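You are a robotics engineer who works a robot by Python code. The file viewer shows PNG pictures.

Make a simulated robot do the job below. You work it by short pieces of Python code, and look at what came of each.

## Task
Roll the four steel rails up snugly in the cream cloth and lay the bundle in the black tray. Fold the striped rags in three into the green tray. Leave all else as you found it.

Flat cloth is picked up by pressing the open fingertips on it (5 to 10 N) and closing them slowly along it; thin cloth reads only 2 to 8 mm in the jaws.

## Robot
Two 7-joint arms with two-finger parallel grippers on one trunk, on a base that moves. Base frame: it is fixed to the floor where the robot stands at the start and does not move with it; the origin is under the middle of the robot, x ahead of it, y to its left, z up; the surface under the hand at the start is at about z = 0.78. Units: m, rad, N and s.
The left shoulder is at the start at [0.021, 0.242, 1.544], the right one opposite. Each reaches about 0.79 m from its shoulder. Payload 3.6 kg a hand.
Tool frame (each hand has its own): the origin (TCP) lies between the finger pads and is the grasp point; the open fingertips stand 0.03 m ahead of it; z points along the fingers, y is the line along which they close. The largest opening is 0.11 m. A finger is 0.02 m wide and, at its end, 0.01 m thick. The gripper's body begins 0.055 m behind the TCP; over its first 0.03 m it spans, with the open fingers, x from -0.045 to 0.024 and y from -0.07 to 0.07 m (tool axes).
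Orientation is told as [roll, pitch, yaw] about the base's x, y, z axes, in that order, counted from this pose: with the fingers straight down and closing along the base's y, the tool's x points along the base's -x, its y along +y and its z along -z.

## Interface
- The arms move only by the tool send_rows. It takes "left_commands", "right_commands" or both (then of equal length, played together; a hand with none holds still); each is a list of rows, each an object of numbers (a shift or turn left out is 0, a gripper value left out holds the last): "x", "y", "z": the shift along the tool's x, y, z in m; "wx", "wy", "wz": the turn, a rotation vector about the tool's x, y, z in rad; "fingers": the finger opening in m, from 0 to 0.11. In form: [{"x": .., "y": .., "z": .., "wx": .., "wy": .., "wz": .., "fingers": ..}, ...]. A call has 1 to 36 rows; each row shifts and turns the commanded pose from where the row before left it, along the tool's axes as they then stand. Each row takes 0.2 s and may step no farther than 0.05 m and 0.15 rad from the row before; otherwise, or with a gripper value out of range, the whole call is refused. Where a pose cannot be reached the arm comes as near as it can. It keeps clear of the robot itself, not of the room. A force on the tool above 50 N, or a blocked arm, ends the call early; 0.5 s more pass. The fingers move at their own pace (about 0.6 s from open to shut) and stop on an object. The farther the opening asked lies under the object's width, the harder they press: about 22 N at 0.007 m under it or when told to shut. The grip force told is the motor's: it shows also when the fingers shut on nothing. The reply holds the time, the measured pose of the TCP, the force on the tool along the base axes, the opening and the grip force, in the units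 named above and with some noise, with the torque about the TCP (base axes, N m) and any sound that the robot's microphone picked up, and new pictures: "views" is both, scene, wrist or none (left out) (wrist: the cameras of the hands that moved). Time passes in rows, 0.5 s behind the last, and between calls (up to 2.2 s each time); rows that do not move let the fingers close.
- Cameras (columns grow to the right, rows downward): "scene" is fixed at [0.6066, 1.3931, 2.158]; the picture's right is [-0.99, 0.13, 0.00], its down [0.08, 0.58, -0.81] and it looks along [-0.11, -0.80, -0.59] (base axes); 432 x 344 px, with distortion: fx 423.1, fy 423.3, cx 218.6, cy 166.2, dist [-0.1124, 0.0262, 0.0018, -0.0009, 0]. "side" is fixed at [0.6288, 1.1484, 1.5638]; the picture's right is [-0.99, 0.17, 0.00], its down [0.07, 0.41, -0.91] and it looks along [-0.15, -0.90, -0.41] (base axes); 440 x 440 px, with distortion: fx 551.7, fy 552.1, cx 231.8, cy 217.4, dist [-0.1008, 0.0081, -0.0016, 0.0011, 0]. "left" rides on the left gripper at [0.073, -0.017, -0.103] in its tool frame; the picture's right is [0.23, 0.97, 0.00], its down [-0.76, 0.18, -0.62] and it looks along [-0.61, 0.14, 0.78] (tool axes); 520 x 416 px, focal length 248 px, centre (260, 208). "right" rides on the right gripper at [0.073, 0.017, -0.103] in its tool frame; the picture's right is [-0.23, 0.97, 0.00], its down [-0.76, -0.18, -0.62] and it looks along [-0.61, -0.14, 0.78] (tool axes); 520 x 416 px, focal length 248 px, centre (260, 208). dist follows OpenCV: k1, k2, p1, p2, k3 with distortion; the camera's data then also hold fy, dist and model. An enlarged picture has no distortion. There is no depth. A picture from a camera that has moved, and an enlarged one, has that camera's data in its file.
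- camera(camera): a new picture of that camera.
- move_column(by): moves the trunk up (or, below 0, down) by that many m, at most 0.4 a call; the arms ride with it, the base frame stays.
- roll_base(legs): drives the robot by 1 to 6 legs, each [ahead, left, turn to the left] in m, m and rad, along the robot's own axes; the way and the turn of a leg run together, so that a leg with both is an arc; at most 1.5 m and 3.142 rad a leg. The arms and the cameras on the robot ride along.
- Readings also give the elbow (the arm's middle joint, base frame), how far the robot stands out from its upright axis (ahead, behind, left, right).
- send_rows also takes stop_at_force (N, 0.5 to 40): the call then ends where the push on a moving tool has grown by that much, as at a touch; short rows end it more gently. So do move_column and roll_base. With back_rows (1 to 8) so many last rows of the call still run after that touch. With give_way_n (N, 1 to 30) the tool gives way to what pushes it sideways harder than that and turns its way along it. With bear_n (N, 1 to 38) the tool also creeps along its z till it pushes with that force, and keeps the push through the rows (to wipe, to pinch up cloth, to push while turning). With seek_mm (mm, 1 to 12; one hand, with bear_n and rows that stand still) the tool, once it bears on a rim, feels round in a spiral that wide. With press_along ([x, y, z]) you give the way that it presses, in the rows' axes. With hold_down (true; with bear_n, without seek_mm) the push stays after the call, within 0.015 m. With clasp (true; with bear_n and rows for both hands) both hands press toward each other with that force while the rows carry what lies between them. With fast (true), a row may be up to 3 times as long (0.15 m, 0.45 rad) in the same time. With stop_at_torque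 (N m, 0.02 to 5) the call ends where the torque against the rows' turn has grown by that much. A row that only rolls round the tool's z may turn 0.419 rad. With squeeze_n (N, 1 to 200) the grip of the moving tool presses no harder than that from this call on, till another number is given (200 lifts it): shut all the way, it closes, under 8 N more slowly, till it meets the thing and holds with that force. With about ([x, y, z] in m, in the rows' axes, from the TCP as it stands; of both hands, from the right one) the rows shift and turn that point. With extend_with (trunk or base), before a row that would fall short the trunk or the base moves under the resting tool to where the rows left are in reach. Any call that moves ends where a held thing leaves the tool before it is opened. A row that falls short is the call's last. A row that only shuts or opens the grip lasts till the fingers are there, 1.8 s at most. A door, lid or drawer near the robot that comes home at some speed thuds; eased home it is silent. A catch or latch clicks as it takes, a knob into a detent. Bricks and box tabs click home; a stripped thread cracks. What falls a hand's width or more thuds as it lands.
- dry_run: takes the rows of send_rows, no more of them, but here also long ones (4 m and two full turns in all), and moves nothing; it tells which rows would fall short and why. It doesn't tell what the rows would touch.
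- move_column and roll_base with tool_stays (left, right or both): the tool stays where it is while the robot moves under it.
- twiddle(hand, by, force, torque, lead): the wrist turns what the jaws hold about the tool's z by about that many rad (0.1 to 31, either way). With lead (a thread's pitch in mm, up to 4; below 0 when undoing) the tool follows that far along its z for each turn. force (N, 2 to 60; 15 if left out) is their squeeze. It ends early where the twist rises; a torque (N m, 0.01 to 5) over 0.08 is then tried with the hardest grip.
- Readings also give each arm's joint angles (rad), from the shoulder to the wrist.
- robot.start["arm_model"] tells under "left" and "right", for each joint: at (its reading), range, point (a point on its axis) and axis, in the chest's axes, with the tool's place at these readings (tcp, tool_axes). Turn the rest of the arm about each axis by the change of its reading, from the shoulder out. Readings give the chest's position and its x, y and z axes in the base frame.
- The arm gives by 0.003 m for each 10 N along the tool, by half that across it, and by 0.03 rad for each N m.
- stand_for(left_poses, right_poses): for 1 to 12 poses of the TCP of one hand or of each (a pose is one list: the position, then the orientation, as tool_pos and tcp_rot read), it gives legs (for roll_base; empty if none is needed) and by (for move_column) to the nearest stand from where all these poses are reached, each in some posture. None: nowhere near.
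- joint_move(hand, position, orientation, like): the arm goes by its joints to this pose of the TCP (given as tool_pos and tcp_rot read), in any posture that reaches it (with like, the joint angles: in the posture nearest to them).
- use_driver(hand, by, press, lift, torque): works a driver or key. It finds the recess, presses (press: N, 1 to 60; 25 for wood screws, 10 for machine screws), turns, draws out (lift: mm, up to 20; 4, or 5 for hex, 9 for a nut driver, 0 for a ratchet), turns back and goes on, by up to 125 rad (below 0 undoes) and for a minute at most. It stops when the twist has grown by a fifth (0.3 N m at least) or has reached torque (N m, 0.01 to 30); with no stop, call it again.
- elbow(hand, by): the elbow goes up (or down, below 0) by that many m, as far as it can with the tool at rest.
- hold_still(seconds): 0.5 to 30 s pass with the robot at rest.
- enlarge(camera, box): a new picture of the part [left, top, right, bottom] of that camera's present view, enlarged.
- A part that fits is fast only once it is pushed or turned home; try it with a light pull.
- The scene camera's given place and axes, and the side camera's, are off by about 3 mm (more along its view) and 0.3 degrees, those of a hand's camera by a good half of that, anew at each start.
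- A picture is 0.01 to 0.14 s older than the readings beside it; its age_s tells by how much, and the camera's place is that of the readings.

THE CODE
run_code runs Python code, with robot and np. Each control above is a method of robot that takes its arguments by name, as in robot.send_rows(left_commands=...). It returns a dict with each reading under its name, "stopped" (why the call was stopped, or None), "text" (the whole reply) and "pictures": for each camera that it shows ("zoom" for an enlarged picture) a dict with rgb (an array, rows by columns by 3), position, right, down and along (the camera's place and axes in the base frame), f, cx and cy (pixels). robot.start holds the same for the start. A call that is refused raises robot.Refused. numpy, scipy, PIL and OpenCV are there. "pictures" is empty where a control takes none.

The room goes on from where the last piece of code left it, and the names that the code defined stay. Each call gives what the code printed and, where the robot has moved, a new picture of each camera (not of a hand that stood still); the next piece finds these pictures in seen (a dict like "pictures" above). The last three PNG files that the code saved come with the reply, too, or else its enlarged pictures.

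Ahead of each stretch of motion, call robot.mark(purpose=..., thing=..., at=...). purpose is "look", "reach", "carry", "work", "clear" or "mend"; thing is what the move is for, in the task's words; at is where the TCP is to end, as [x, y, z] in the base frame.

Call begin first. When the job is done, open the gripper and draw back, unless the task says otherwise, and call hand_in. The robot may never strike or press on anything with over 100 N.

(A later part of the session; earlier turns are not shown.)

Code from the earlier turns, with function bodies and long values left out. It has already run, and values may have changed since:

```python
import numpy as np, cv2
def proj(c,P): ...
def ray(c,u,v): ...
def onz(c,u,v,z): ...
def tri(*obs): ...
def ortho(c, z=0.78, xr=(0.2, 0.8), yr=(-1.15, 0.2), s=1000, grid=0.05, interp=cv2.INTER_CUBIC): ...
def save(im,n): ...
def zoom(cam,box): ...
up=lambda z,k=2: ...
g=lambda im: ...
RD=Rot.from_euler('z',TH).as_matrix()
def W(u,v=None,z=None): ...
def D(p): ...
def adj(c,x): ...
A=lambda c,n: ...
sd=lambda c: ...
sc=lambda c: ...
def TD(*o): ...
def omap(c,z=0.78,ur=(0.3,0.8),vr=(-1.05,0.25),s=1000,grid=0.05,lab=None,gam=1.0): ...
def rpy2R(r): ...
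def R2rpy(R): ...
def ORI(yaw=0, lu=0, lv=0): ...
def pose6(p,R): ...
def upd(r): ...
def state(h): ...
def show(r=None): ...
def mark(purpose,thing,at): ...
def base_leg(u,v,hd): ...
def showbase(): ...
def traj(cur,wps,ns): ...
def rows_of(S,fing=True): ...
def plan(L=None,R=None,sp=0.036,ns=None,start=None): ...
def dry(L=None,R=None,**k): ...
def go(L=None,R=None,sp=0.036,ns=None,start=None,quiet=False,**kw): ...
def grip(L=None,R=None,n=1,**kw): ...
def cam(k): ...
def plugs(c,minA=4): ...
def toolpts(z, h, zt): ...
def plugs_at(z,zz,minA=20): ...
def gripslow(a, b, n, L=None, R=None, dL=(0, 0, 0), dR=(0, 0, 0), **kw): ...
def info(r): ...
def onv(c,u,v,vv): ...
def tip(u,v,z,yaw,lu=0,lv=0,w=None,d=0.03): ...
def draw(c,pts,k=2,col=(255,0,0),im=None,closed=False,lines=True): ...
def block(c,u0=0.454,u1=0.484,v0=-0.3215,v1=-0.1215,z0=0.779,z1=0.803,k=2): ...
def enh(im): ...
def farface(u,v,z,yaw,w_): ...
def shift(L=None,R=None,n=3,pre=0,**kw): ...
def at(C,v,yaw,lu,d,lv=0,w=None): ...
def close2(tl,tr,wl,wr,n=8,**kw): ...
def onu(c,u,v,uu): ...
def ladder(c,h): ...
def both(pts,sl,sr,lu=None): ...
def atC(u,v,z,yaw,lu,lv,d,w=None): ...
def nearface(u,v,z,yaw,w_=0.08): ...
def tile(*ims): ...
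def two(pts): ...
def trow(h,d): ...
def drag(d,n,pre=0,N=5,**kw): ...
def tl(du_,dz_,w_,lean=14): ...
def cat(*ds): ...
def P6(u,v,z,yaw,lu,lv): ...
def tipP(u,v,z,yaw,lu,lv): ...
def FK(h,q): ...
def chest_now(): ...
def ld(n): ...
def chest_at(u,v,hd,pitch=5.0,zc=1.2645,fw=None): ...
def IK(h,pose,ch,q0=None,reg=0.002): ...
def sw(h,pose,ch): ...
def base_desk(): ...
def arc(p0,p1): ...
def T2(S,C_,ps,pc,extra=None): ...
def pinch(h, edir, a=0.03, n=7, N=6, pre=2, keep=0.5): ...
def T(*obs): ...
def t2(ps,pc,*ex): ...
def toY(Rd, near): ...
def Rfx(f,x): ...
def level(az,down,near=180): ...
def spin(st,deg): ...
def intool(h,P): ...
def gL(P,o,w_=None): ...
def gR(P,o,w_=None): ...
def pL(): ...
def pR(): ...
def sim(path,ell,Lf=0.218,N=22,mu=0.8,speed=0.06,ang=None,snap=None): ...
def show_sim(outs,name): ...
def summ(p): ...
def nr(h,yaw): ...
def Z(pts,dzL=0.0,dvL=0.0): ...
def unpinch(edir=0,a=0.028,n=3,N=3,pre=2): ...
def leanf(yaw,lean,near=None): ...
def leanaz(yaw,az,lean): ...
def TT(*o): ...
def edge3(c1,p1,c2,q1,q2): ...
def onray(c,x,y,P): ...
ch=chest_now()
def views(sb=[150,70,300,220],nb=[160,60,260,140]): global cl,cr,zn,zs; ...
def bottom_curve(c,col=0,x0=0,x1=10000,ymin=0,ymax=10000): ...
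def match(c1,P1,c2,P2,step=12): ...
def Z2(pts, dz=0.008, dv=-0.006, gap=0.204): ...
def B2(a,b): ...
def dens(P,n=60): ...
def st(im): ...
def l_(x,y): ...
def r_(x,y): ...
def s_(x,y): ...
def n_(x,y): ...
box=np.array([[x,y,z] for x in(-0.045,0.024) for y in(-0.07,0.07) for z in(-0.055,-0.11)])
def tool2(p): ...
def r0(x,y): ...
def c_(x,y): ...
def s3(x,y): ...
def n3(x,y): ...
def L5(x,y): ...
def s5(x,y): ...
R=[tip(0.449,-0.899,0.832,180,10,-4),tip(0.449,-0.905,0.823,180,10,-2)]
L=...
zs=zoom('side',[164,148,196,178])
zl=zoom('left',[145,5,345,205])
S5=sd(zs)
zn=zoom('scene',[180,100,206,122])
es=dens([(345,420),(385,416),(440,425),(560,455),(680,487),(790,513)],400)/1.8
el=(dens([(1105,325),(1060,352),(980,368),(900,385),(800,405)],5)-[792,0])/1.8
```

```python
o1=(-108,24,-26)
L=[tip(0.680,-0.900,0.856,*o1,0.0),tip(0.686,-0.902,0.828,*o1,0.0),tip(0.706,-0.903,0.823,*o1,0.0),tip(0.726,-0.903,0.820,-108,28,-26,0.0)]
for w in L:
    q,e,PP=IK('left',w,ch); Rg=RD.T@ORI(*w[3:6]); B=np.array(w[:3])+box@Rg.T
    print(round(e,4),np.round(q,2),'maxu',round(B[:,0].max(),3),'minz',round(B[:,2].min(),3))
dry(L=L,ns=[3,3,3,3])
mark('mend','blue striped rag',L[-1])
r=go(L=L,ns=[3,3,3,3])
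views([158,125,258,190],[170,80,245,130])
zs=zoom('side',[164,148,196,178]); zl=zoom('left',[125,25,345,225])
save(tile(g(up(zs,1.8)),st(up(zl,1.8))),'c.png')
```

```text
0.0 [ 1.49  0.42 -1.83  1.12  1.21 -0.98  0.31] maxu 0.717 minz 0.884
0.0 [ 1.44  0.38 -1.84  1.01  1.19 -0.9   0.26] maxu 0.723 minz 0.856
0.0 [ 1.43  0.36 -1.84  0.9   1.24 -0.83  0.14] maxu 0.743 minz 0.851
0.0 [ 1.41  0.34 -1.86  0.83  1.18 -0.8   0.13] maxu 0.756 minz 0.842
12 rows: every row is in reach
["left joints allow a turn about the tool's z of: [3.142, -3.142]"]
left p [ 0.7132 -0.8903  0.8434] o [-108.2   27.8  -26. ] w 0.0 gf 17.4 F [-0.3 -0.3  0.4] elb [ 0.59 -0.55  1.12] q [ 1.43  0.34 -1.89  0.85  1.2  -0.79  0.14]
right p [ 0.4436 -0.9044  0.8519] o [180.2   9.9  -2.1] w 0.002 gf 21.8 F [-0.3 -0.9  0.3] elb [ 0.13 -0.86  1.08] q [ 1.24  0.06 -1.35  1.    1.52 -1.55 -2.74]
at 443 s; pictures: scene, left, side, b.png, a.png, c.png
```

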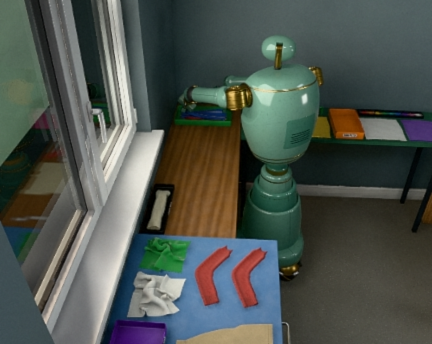

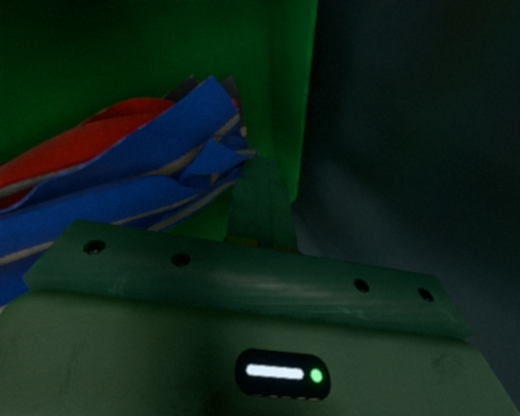

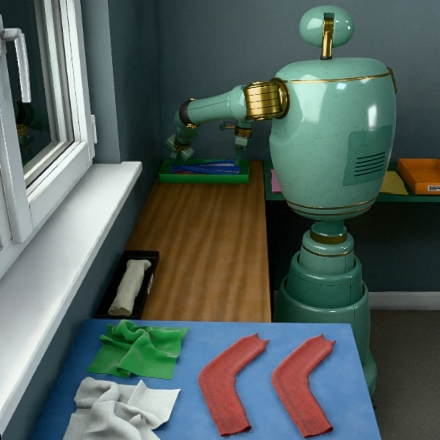

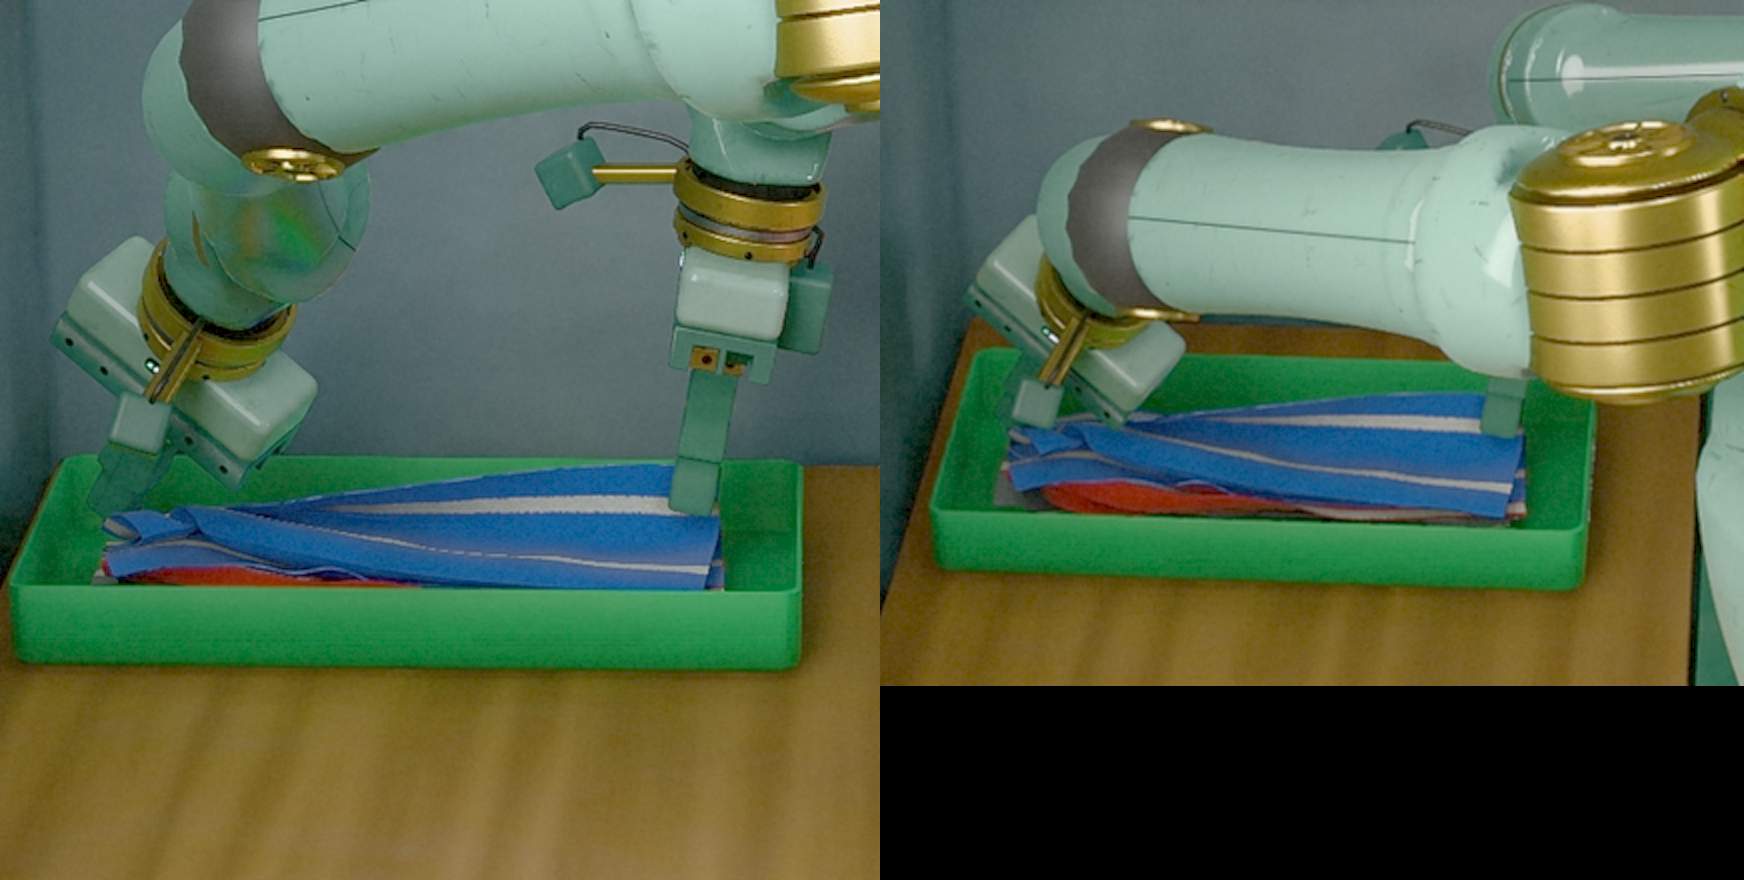

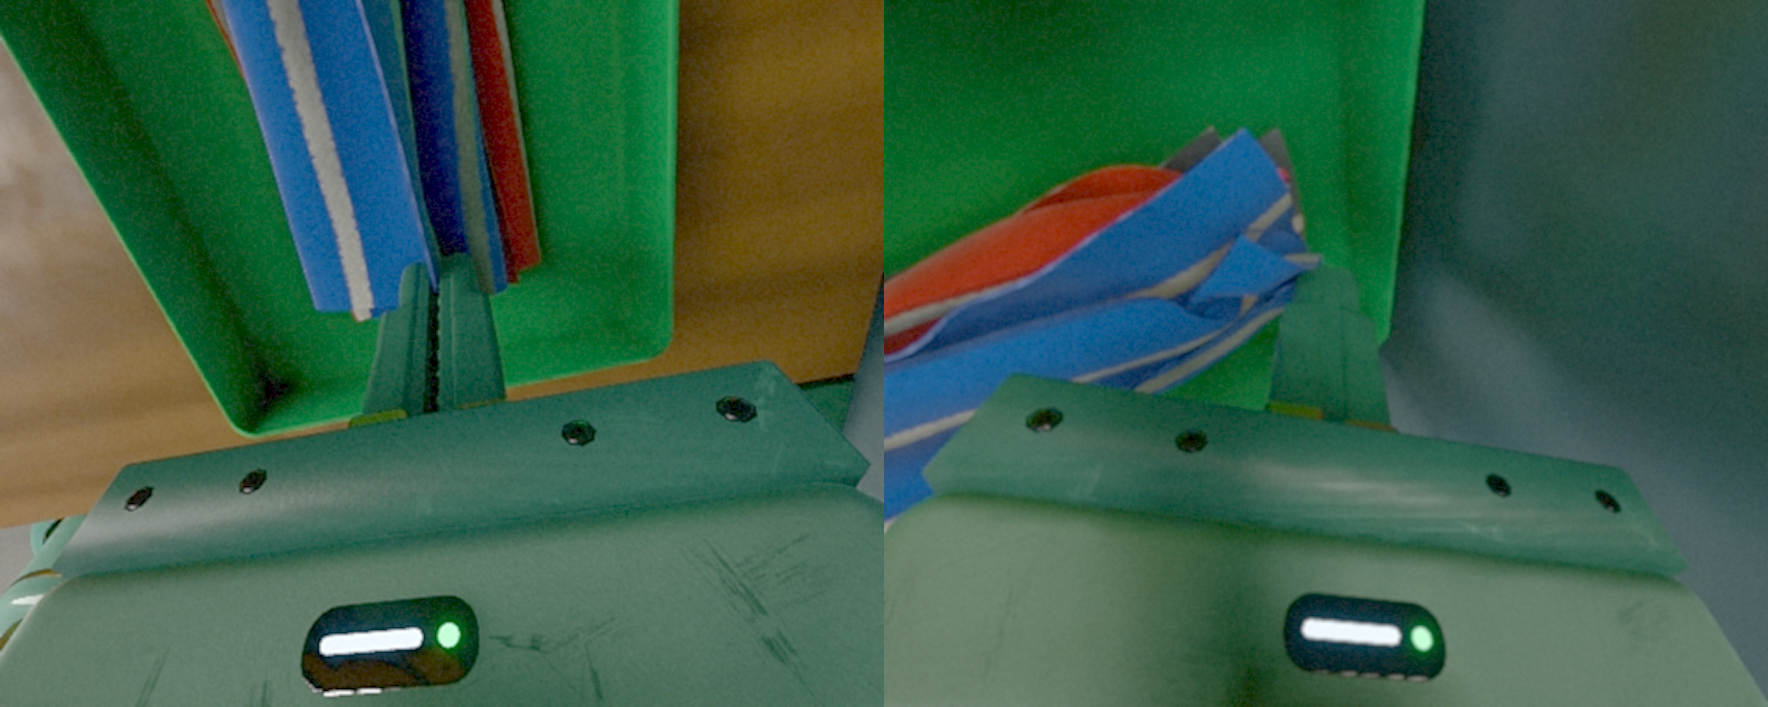

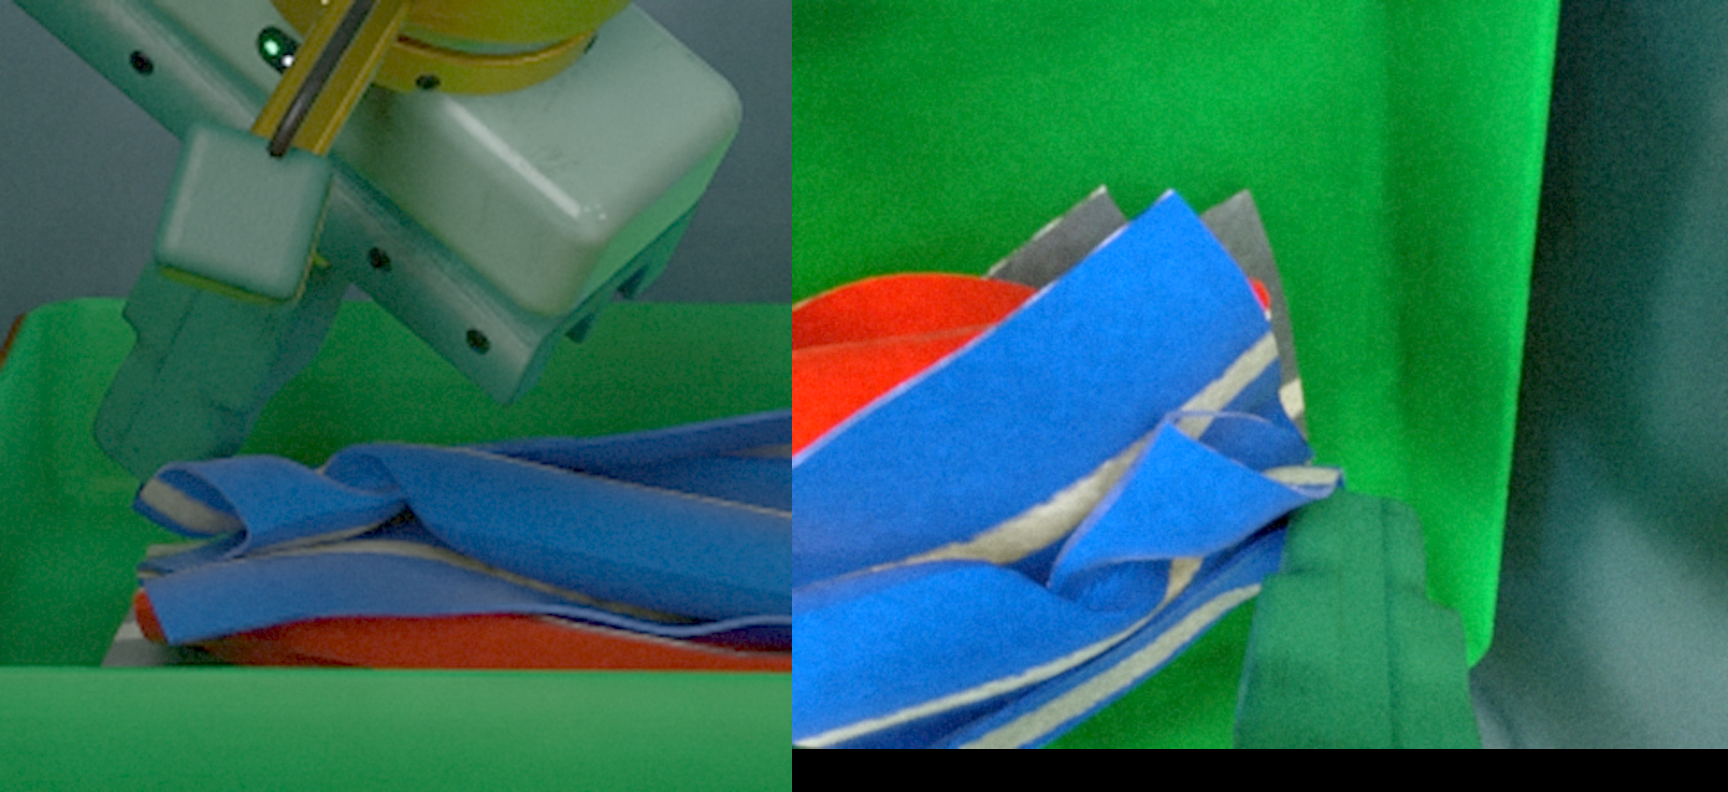

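```python
def lev(az,down,near=90): 
    a,d_=np.radians(az),np.radians(down)
    return toY(Rfx((np.cos(a)*np.cos(d_),np.sin(a)*np.cos(d_),-np.sin(d_)),(0,0,1)),near)
def chain(h,wps,q=None,n=4,start=None):
    cur=state(h) if start is None else np.array(list(start[:6])+[0.0])
    S=traj(cur,wps,[n]*len(wps))
    for i,s in enumerate(S[1:]):
        q,e,P=IK(h,s,ch,q)
        if (i+1)%n==0 or e>0.002: print(np.round(s[:6],2),'err',round(e,4),'q',np.round(q,2),'elb',np.round(P[3],2),'wr',np.round(P[5],2))
    return q
for az in (-60,-90,-115):
    print('az',az,np.round(lev(az,15),1))
    o=lev(az,15)
    L=[tip(0.715,-0.89,0.87,-100,25,-28),tip(0.67,-0.80,0.93,-30,15,-35),tip(0.62,-0.72,0.95,35,(15+o[1])/2,-50),tip(0.58,-0.72,0.95,*o),tip(0.57,-0.78,0.945,*o),
       tip(0.64,-0.82,1.03,o[0]/2,o[1]/2,-50),tip(0.705,-0.87,1.07,0,3,-28),tip(0.705,-0.95,0.96,0,3,-28),tip(0.705,-0.85,0.88,0,3,-28),tip(0.705,-0.915,0.83,0,3,-24)]
    chain('left',L)
```

```text
az -60 [155.9  61.8 -56.8]
[   0.7    -0.88    0.89 -100.     25.    -28.  ] err 0.0 q [ 1.52  0.49 -1.86  1.13  1.21 -0.89  0.37] elb [ 0.62 -0.52  1.16] wr [ 0.63 -0.79  1.05]
[  0.66  -0.78   0.95 -30.    15.   -35.  ] err 0.0 q [ 1.49  0.93 -1.64  1.75  1.19 -1.    1.71] elb [ 0.67 -0.39  1.17] wr [ 0.62 -0.67  1.1 ]
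[  0.61  -0.7    0.97  35.    38.41 -50.  ] err 0.0001 q [ 0.74  1.13 -1.08  2.28  0.38 -1.19  2.99] elb [ 0.64 -0.28  1.09] wr [ 0.53 -0.55  1.06]
[  0.57  -0.69   0.96 155.85  61.81 -56.77] err 0.0 q [-0.14 -0.2   0.08  2.3   0.45 -0.88  2.99] elb [ 0.28 -0.34  0.91] wr [ 0.47 -0.54  1.01]
[  0.56  -0.75   0.95 155.85  61.81 -56.77] err 0.0 q [-0.02 -0.32  0.03  2.15  0.3  -0.83  2.96] elb [ 0.27 -0.4   0.92] wr [ 0.46 -0.6   1.  ]
[  0.63  -0.8    1.05  77.93  30.91 -50.  ] err 0.0 q [ 0.57 -0.02  0.03  2.02  0.73 -1.81  2.68] elb [ 0.45 -0.49  0.94] wr [ 0.57 -0.65  1.15]
[  0.7   -0.86   1.1    0.     3.   -28.  ] err 0.0 q [ 1.23  0.15 -0.08  1.16  1.24 -2.28  1.91] elb [ 0.56 -0.57  1.1 ] wr [ 0.69 -0.77  1.26]
[  0.7   -0.94   0.99   0.     3.   -28.  ] err 0.0001 q [ 1.4   0.06 -0.28  0.42  0.93 -1.47  1.42] elb [ 0.54 -0.6   1.15] wr [ 0.69 -0.85  1.15]
[  0.7   -0.84   0.91   0.     3.   -28.  ] err 0.0 q [ 0.89  0.24 -0.19  1.15  1.05 -1.72  1.58] elb [ 0.55 -0.51  1.01] wr [ 0.69 -0.75  1.07]
[  0.7   -0.9    0.86   0.     3.   -24.  ] err 0.003 q [ 1.3   0.05 -0.33  0.2   0.86 -1.15  1.2 ] elb [ 0.53 -0.6   1.12] wr [ 0.69 -0.82  1.03]
az -90 [ 90.   0. -75.]
[   0.7    -0.88    0.89 -100.     25.    -28.  ] err 0.0 q [ 1.52  0.49 -1.86  1.13  1.21 -0.89  0.37] elb [ 0.62 -0.52  1.16] wr [ 0.63 -0.79  1.05]
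[  0.66  -0.78   0.95 -30.    15.   -35.  ] err 0.0 q [ 1.48  0.93 -1.63  1.75  1.19 -1.01  1.71] elb [ 0.67 -0.39  1.17] wr [ 0.62 -0.67  1.1 ]
[  0.62  -0.7    0.97  35.     7.5  -50.  ] err 0.0 q [ 1.17  1.28 -1.42  2.16  0.86 -0.7   2.94] elb [ 0.66 -0.28  1.16] wr [ 0.6  -0.55  1.09]
[  0.58  -0.69   0.96  90.     0.   -75.  ] err 0.0 q [-0.06  0.76 -0.13  2.14  1.12 -0.5   2.99] elb [ 0.53 -0.22  0.98] wr [ 0.58 -0.51  1.01]
[  0.57  -0.75   0.95  90.     0.   -75.  ] err 0.0 q [ 0.13  0.54 -0.2   2.03  1.05 -0.68  2.99] elb [ 0.5  -0.29  0.94] wr [ 0.57 -0.57  1.  ]
[  0.64  -0.8    1.05  45.     0.   -50.  ] err 0.0 q [ 0.8   0.68 -0.42  1.84  1.4  -1.48  2.77] elb [ 0.61 -0.4   1.04] wr [ 0.64 -0.65  1.17]
[  0.7   -0.86   1.1    0.     3.   -28.  ] err 0.0 q [ 1.35  0.45 -0.64  1.16  1.59 -1.95  1.98] elb [ 0.62 -0.52  1.14] wr [ 0.69 -0.77  1.26]
[  0.7   -0.94   0.99   0.     3.   -28.  ] err 0.0001 q [ 1.44  0.14 -0.73  0.42  1.31 -1.39  1.47] elb [ 0.55 -0.6   1.16] wr [ 0.69 -0.85  1.15]
[  0.7   -0.84   0.91   0.     3.   -28.  ] err 0.0 q [ 1.02  0.5  -0.72  1.15  1.34 -1.45  1.71] elb [ 0.6  -0.47  1.05] wr [ 0.69 -0.75  1.07]
[  0.7   -0.9    0.86   0.     3.   -24.  ] err 0.003 q [ 1.32  0.09 -0.76  0.2   1.26 -1.12  1.23] elb [ 0.53 -0.6   1.12] wr [ 0.69 -0.82  1.03]
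az -115 [ 29.  -57.6 -61.1]
[   0.7    -0.88    0.89 -100.     25.    -28.  ] err 0.0 q [ 1.52  0.49 -1.86  1.13  1.21 -0.89  0.37] elb [ 0.62 -0.52  1.16] wr [ 0.63 -0.79  1.05]
[  0.66  -0.78   0.95 -30.    15.   -35.  ] err 0.0 q [ 1.48  0.93 -1.63  1.75  1.19 -1.01  1.71] elb [ 0.67 -0.39  1.17] wr [ 0.62 -0.67  1.1 ]
[  0.63  -0.7    0.97  35.   -21.31 -50.  ] err 0.0 q [ 1.24  1.3  -1.47  1.92  1.94 -0.49  2.19] elb [ 0.66 -0.27  1.17] wr [ 0.67 -0.55  1.08]
[  0.59  -0.69   0.96  29.03 -57.62 -61.1 ] err 0.0 q [ 0.59  1.21 -0.91  1.84  2.85 -0.52  1.55] elb [ 0.64 -0.26  1.1 ] wr [ 0.67 -0.53  1.01]
[  0.58  -0.75   0.95  29.03 -57.62 -61.1 ] err 0.0 q [ 0.79  1.05 -1.07  1.72  2.69 -0.46  1.69] elb [ 0.64 -0.31  1.08] wr [ 0.66 -0.59  1.  ]
[  0.65  -0.8    1.05  14.52 -28.81 -50.  ] err 0.0 q [ 1.39  1.01 -1.32  1.59  2.18 -0.82  1.97] elb [ 0.67 -0.36  1.16] wr [ 0.71 -0.65  1.15]
[  0.7   -0.86   1.1    0.     3.   -28.  ] err 0.0 q [ 1.75  0.64 -1.5   1.16  1.96 -1.41  1.89] elb [ 0.64 -0.48  1.23] wr [ 0.69 -0.77  1.26]
[  0.7   -0.94   0.99   0.     3.   -28.  ] err 0.0 q [ 1.57  0.21 -1.46  0.42  1.93 -1.21  1.46] elb [ 0.56 -0.59  1.18] wr [ 0.69 -0.85  1.15]
[  0.7   -0.84   0.91   0.     3.   -28.  ] err 0.0 q [ 1.43  0.66 -1.57  1.15  1.7  -0.99  1.74] elb [ 0.64 -0.47  1.14] wr [ 0.69 -0.75  1.07]
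[  0.7   -0.9    0.86   0.     3.   -24.  ] err 0.003 q [ 1.37  0.12 -1.43  0.2   1.88 -1.04  1.23] elb [ 0.53 -0.6   1.12] wr [ 0.69 -0.82  1.03]
at 443 s; pictures: none, as the robot has not moved
```

```python
import inspect
print(state('left'), state('right'))
views([158,125,258,190],[170,80,245,130])
```

```text
[   0.7132   -0.8903    0.8434 -108.1716   27.8433  -26.0361    0.    ] [  0.4436  -0.9044   0.8519 180.2183   9.9202  -2.0818   0.002 ]
at 443 s; pictures: b.png, a.png
```

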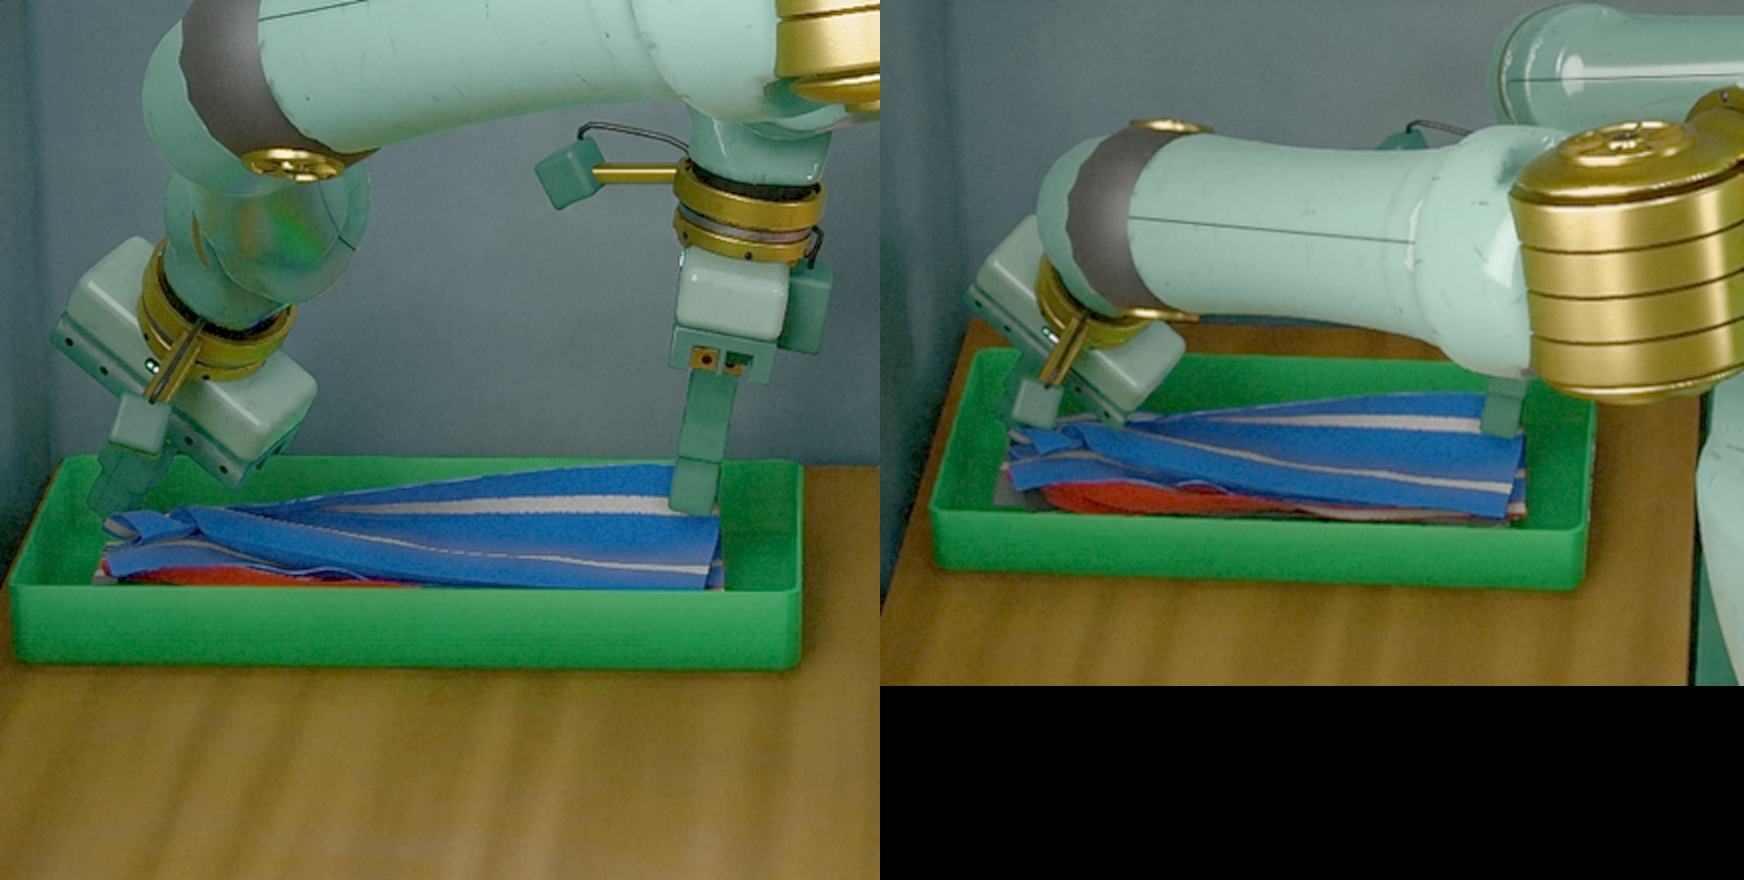

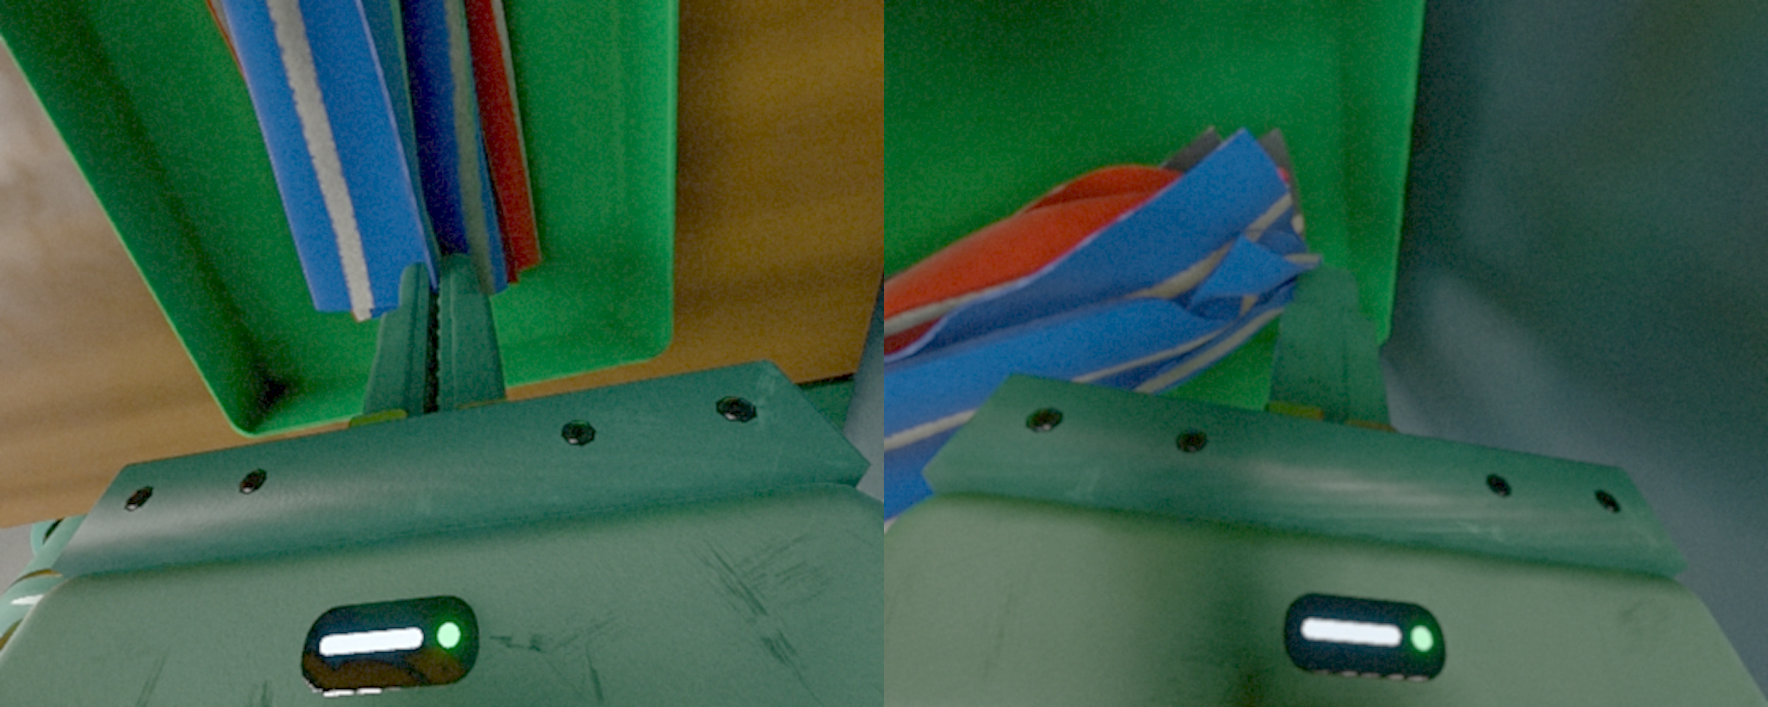

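```python
Lw=[(0.705,-0.885,0.875,-100,25,-28,0.0),(0.67,-0.80,0.93,-30,15,-35,0.03),(0.62,-0.72,0.95,25,-21,-50,0.03),(0.585,-0.69,0.96,*lev(-115,15),0.03)]
Rw=[tip(0.450,-0.904,0.83,180,10,-3),tip(0.475,-0.895,0.92,180,8,-10),tip(0.53,-0.875,1.06,182,5,-18),tip(0.51,-0.85,1.20,190,0,-20)]
print(lev(-115,15))
chain('left',Lw); print(); chain('right',Rw)
dry(L=Lw,R=Rw)
out,S=plan(Lw,Rw)
for s in S['left'][::2]:
    Rg=RD.T@ORI(*s[3:6]); print(np.round(s,3), round((s[:3]+box@Rg.T)[:,0].max(),3), round((s[:3]+box@Rg.T)[:,2].min(),3))
```

```text
(29.03199320452286, -57.62441158765685, -61.09544436694557)
[   0.7    -0.88    0.88 -100.     25.    -28.  ] err 0.0 q [ 1.48  0.44 -1.85  1.02  1.21 -0.84  0.32] elb [ 0.61 -0.53  1.14] wr [ 0.63 -0.8   1.03]
[  0.67  -0.8    0.93 -30.    15.   -35.  ] err 0.0 q [ 1.42  0.86 -1.61  1.64  1.16 -0.96  1.66] elb [ 0.66 -0.41  1.15] wr [ 0.63 -0.69  1.08]
[  0.62  -0.72   0.95  25.   -21.   -50.  ] err 0.0 q [ 1.18  1.21 -1.42  1.87  1.83 -0.48  2.09] elb [ 0.66 -0.3   1.15] wr [ 0.66 -0.57  1.06]
[  0.58  -0.69   0.96  29.03 -57.62 -61.1 ] err 0.0 q [ 0.56  1.23 -0.9   1.87  2.85 -0.49  1.55] elb [ 0.63 -0.25  1.11] wr [ 0.66 -0.52  1.01]

[  0.44  -0.9    0.86 180.    10.    -3.  ] err 0.0 q [ 1.25  0.06 -1.35  1.02  1.51 -1.56 -2.71] elb [ 0.13 -0.86  1.08] wr [ 0.41 -0.89  1.05]
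[  0.47  -0.89   0.95 180.     8.   -10.  ] err 0.0 q [ 1.41 -0.02 -1.37  1.08  1.6  -1.8  -2.47] elb [ 0.16 -0.86  1.13] wr [ 0.44 -0.86  1.13]
[  0.53  -0.87   1.09 182.     5.   -18.  ] err 0.0 q [ 1.71 -0.34 -1.31  0.68  1.75 -2.04 -2.49] elb [ 0.23 -0.79  1.23] wr [ 0.51 -0.81  1.27]
[  0.51  -0.84   1.21 188.68   0.75 -19.78] err 0.0053 q [ 2.07 -0.39 -1.57  0.57  2.29 -2.18 -2.58] elb [ 0.22 -0.76  1.32] wr [ 0.5  -0.78  1.39]
[  0.51  -0.84   1.23 190.     0.   -20.  ] err 0.008 q [ 2.12 -0.39 -1.57  0.57  2.35 -2.22 -2.59] elb [ 0.22 -0.75  1.33] wr [ 0.5  -0.77  1.4 ]
34 rows: right hand would fall short: row 33 (row 33: joint 2 at its end (1 is at the shoulder); short by 0.018 m and 0.035 rad; the last pose is in reach with the trunk moved by 0.1 m; with extend_with the robot looks for a place from which the rows are in reach)
[   0.713   -0.89     0.843 -108.172   27.843  -26.036    0.   ] 0.756 0.842
[   0.705   -0.885    0.875 -100.      25.     -28.       0.   ] 0.753 0.876
[  0.698  -0.876   0.89  -89.774  23.057 -29.386   0.002] 0.749 0.896
[  0.693  -0.863   0.902 -78.021  21.546 -30.514   0.008] 0.742 0.915
[  0.687  -0.847   0.911 -65.454  20.228 -31.511   0.015] 0.746 0.933
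[  0.682  -0.831   0.919 -52.786  18.858 -32.506   0.022] 0.746 0.945
[  0.676  -0.814   0.925 -40.73   17.196 -33.626   0.028] 0.743 0.941
[  0.67  -0.8    0.93 -30.    15.   -35.     0.03] 0.735 0.937
[  0.663  -0.787   0.934 -19.703  11.857 -36.707   0.03 ] 0.725 0.934
[  0.656  -0.774   0.938  -8.963   7.618 -38.709   0.03 ] 0.71 0.933
[  0.649  -0.761   0.941   1.478   2.432 -40.955   0.03 ] 0.692 0.936
[  0.641  -0.748   0.943  10.882  -3.55  -43.394   0.03 ] 0.706 0.928
[  0.633  -0.736   0.946  18.51  -10.178 -45.974   0.03 ] 0.717 0.923
[  0.624  -0.725   0.949  23.62  -17.3   -48.646   0.03 ] 0.722 0.92
[  0.615  -0.715   0.952  25.902 -25.646 -51.573   0.03 ] 0.723 0.92
[  0.603  -0.704   0.955  27.425 -38.306 -55.463   0.03 ] 0.719 0.921
[  0.591  -0.695   0.958  28.5   -50.821 -59.126   0.03 ] 0.708 0.926
[  0.585  -0.69    0.96   29.032 -57.624 -61.095   0.03 ] 0.698 0.931
at 443 s; pictures: scene, side
```

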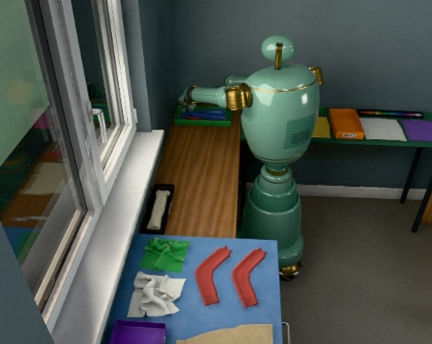

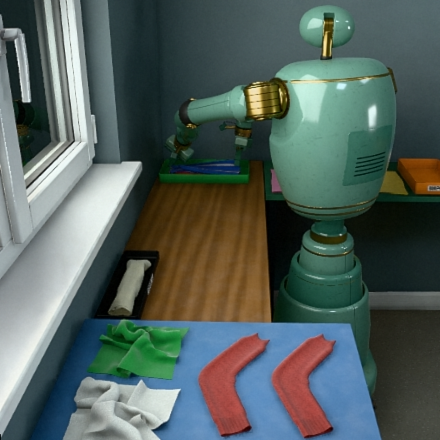

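```python
for last in [tip(0.51,-0.85,1.20,185,15,-25),tip(0.51,-0.85,1.20,185,22,-28),tip(0.50,-0.85,1.20,190,20,-35),tip(0.50,-0.86,1.195,180,15,-30)]:
    Rw=[tip(0.450,-0.904,0.83,180,10,-3),tip(0.475,-0.895,0.92,180,10,-10),tip(0.525,-0.875,1.06,182,14,-20),last]
    print(np.round(last[:6],3)); chain('right',Rw); dry(L=Lw,R=Rw)
```

```text
[  0.503  -0.837   1.226 185.     15.    -25.   ]
[  0.44  -0.9    0.86 180.    10.    -3.  ] err 0.0 q [ 1.25  0.06 -1.35  1.02  1.51 -1.56 -2.71] elb [ 0.13 -0.86  1.08] wr [ 0.41 -0.89  1.05]
[  0.47  -0.89   0.95 180.    10.   -10.  ] err 0.0 q [ 1.4   0.01 -1.37  1.13  1.58 -1.77 -2.47] elb [ 0.15 -0.86  1.13] wr [ 0.44 -0.86  1.13]
[  0.52  -0.86   1.09 182.    14.   -20.  ] err 0.0 q [ 1.66 -0.16 -1.34  1.06  1.67 -1.96 -2.32] elb [ 0.19 -0.83  1.21] wr [ 0.48 -0.8   1.26]
[  0.5   -0.84   1.23 185.    15.   -25.  ] err 0.0 q [ 1.95 -0.19 -1.28  1.06  1.96 -2.22 -2.19] elb [ 0.19 -0.82  1.3 ] wr [ 0.46 -0.76  1.39]
34 rows: every row is in reach
[  0.5    -0.836   1.225 185.     22.    -28.   ]
[  0.44  -0.9    0.86 180.    10.    -3.  ] err 0.0 q [ 1.25  0.06 -1.35  1.02  1.51 -1.56 -2.71] elb [ 0.13 -0.86  1.08] wr [ 0.41 -0.89  1.05]
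[  0.47  -0.89   0.95 180.    10.   -10.  ] err 0.0 q [ 1.4   0.01 -1.37  1.13  1.58 -1.77 -2.47] elb [ 0.15 -0.86  1.13] wr [ 0.44 -0.86  1.13]
[  0.52  -0.86   1.09 182.    14.   -20.  ] err 0.0 q [ 1.66 -0.16 -1.34  1.06  1.67 -1.95 -2.32] elb [ 0.19 -0.83  1.21] wr [ 0.48 -0.8   1.26]
[  0.5   -0.84   1.22 185.    22.   -28.  ] err 0.0 q [ 1.92 -0.11 -1.29  1.25  1.84 -2.14 -2.1 ] elb [ 0.18 -0.84  1.29] wr [ 0.44 -0.75  1.38]
34 rows: every row is in reach
[  0.492  -0.833   1.223 190.     20.    -35.   ]
[  0.44  -0.9    0.86 180.    10.    -3.  ] err 0.0 q [ 1.25  0.06 -1.35  1.02  1.51 -1.56 -2.71] elb [ 0.13 -0.86  1.08] wr [ 0.41 -0.89  1.05]
[  0.47  -0.89   0.95 180.    10.   -10.  ] err 0.0 q [ 1.4   0.01 -1.37  1.13  1.58 -1.77 -2.47] elb [ 0.15 -0.86  1.13] wr [ 0.44 -0.86  1.13]
[  0.52  -0.86   1.09 182.    14.   -20.  ] err 0.0 q [ 1.66 -0.16 -1.34  1.06  1.67 -1.95 -2.32] elb [ 0.19 -0.83  1.21] wr [ 0.48 -0.8   1.26]
[  0.49  -0.83   1.22 190.    20.   -35.  ] err 0.0 q [ 1.95 -0.13 -1.36  1.29  1.85 -2.22 -2.08] elb [ 0.18 -0.83  1.3 ] wr [ 0.44 -0.72  1.37]
34 rows: every row is in reach
[  0.493  -0.845   1.22  180.     15.    -30.   ]
[  0.44  -0.9    0.86 180.    10.    -3.  ] err 0.0 q [ 1.25  0.06 -1.35  1.02  1.51 -1.56 -2.71] elb [ 0.13 -0.86  1.08] wr [ 0.41 -0.89  1.05]
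[  0.47  -0.89   0.95 180.    10.   -10.  ] err 0.0 q [ 1.4   0.01 -1.37  1.13  1.58 -1.77 -2.47] elb [ 0.15 -0.86  1.13] wr [ 0.44 -0.86  1.13]
[  0.52  -0.86   1.09 182.    14.   -20.  ] err 0.0 q [ 1.66 -0.16 -1.34  1.06  1.67 -1.95 -2.32] elb [ 0.19 -0.83  1.21] wr [ 0.48 -0.8   1.26]
[  0.49  -0.84   1.22 180.    15.   -30.  ] err 0.0 q [ 1.95 -0.15 -1.34  1.16  1.93 -2.22 -2.04] elb [ 0.18 -0.83  1.3 ] wr [ 0.45 -0.75  1.38]
34 rows: every row is in reach
at 443 s; pictures: scene, side
```

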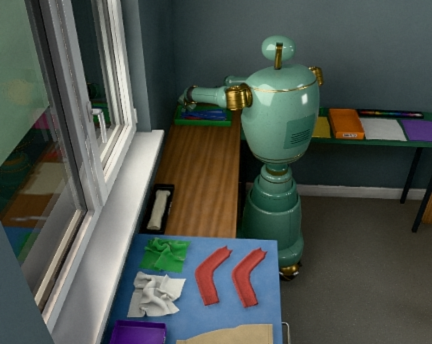

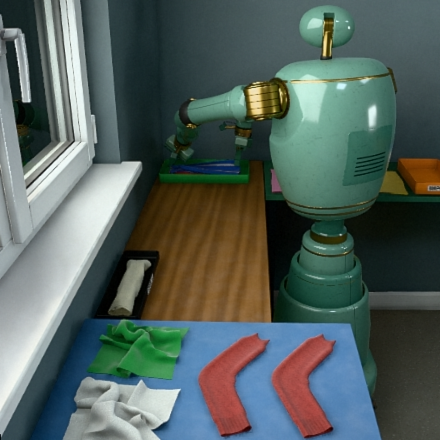

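```python
Rw=[tip(0.450,-0.904,0.83,180,10,-3),tip(0.475,-0.895,0.92,180,10,-10),tip(0.525,-0.875,1.06,182,14,-20),tip(0.51,-0.85,1.20,185,17,-26)]
mark('mend','blue striped rag',Rw[-1])
r=go(L=Lw,R=Rw)
views([150,60,280,190],[165,50,255,130])
```

```text
["left joints allow a turn about the tool's z of: [5.585, -1.396]", "right joints allow a turn about the tool's z of: [5.76, -0.873]"]
left p [ 0.585  -0.6897  0.9597] o [ 28.6 -58.1 -61.5] w 0.031 gf 0.1 F [-0.4  0.1  0.6] elb [ 0.63 -0.25  1.1 ] q [ 0.49  1.21 -0.82  1.88  2.79 -0.5   1.59]
right p [ 0.5005 -0.8379  1.2274] o [184.8  17.  -25.7] w 0.002 gf 22.5 F [-0.4 -0.4  0.2] elb [ 0.19 -0.82  1.29] q [ 1.94 -0.16 -1.27  1.12  1.93 -2.21 -2.15]
at 451 s; pictures: scene, right, left, side, b.png, a.png
```

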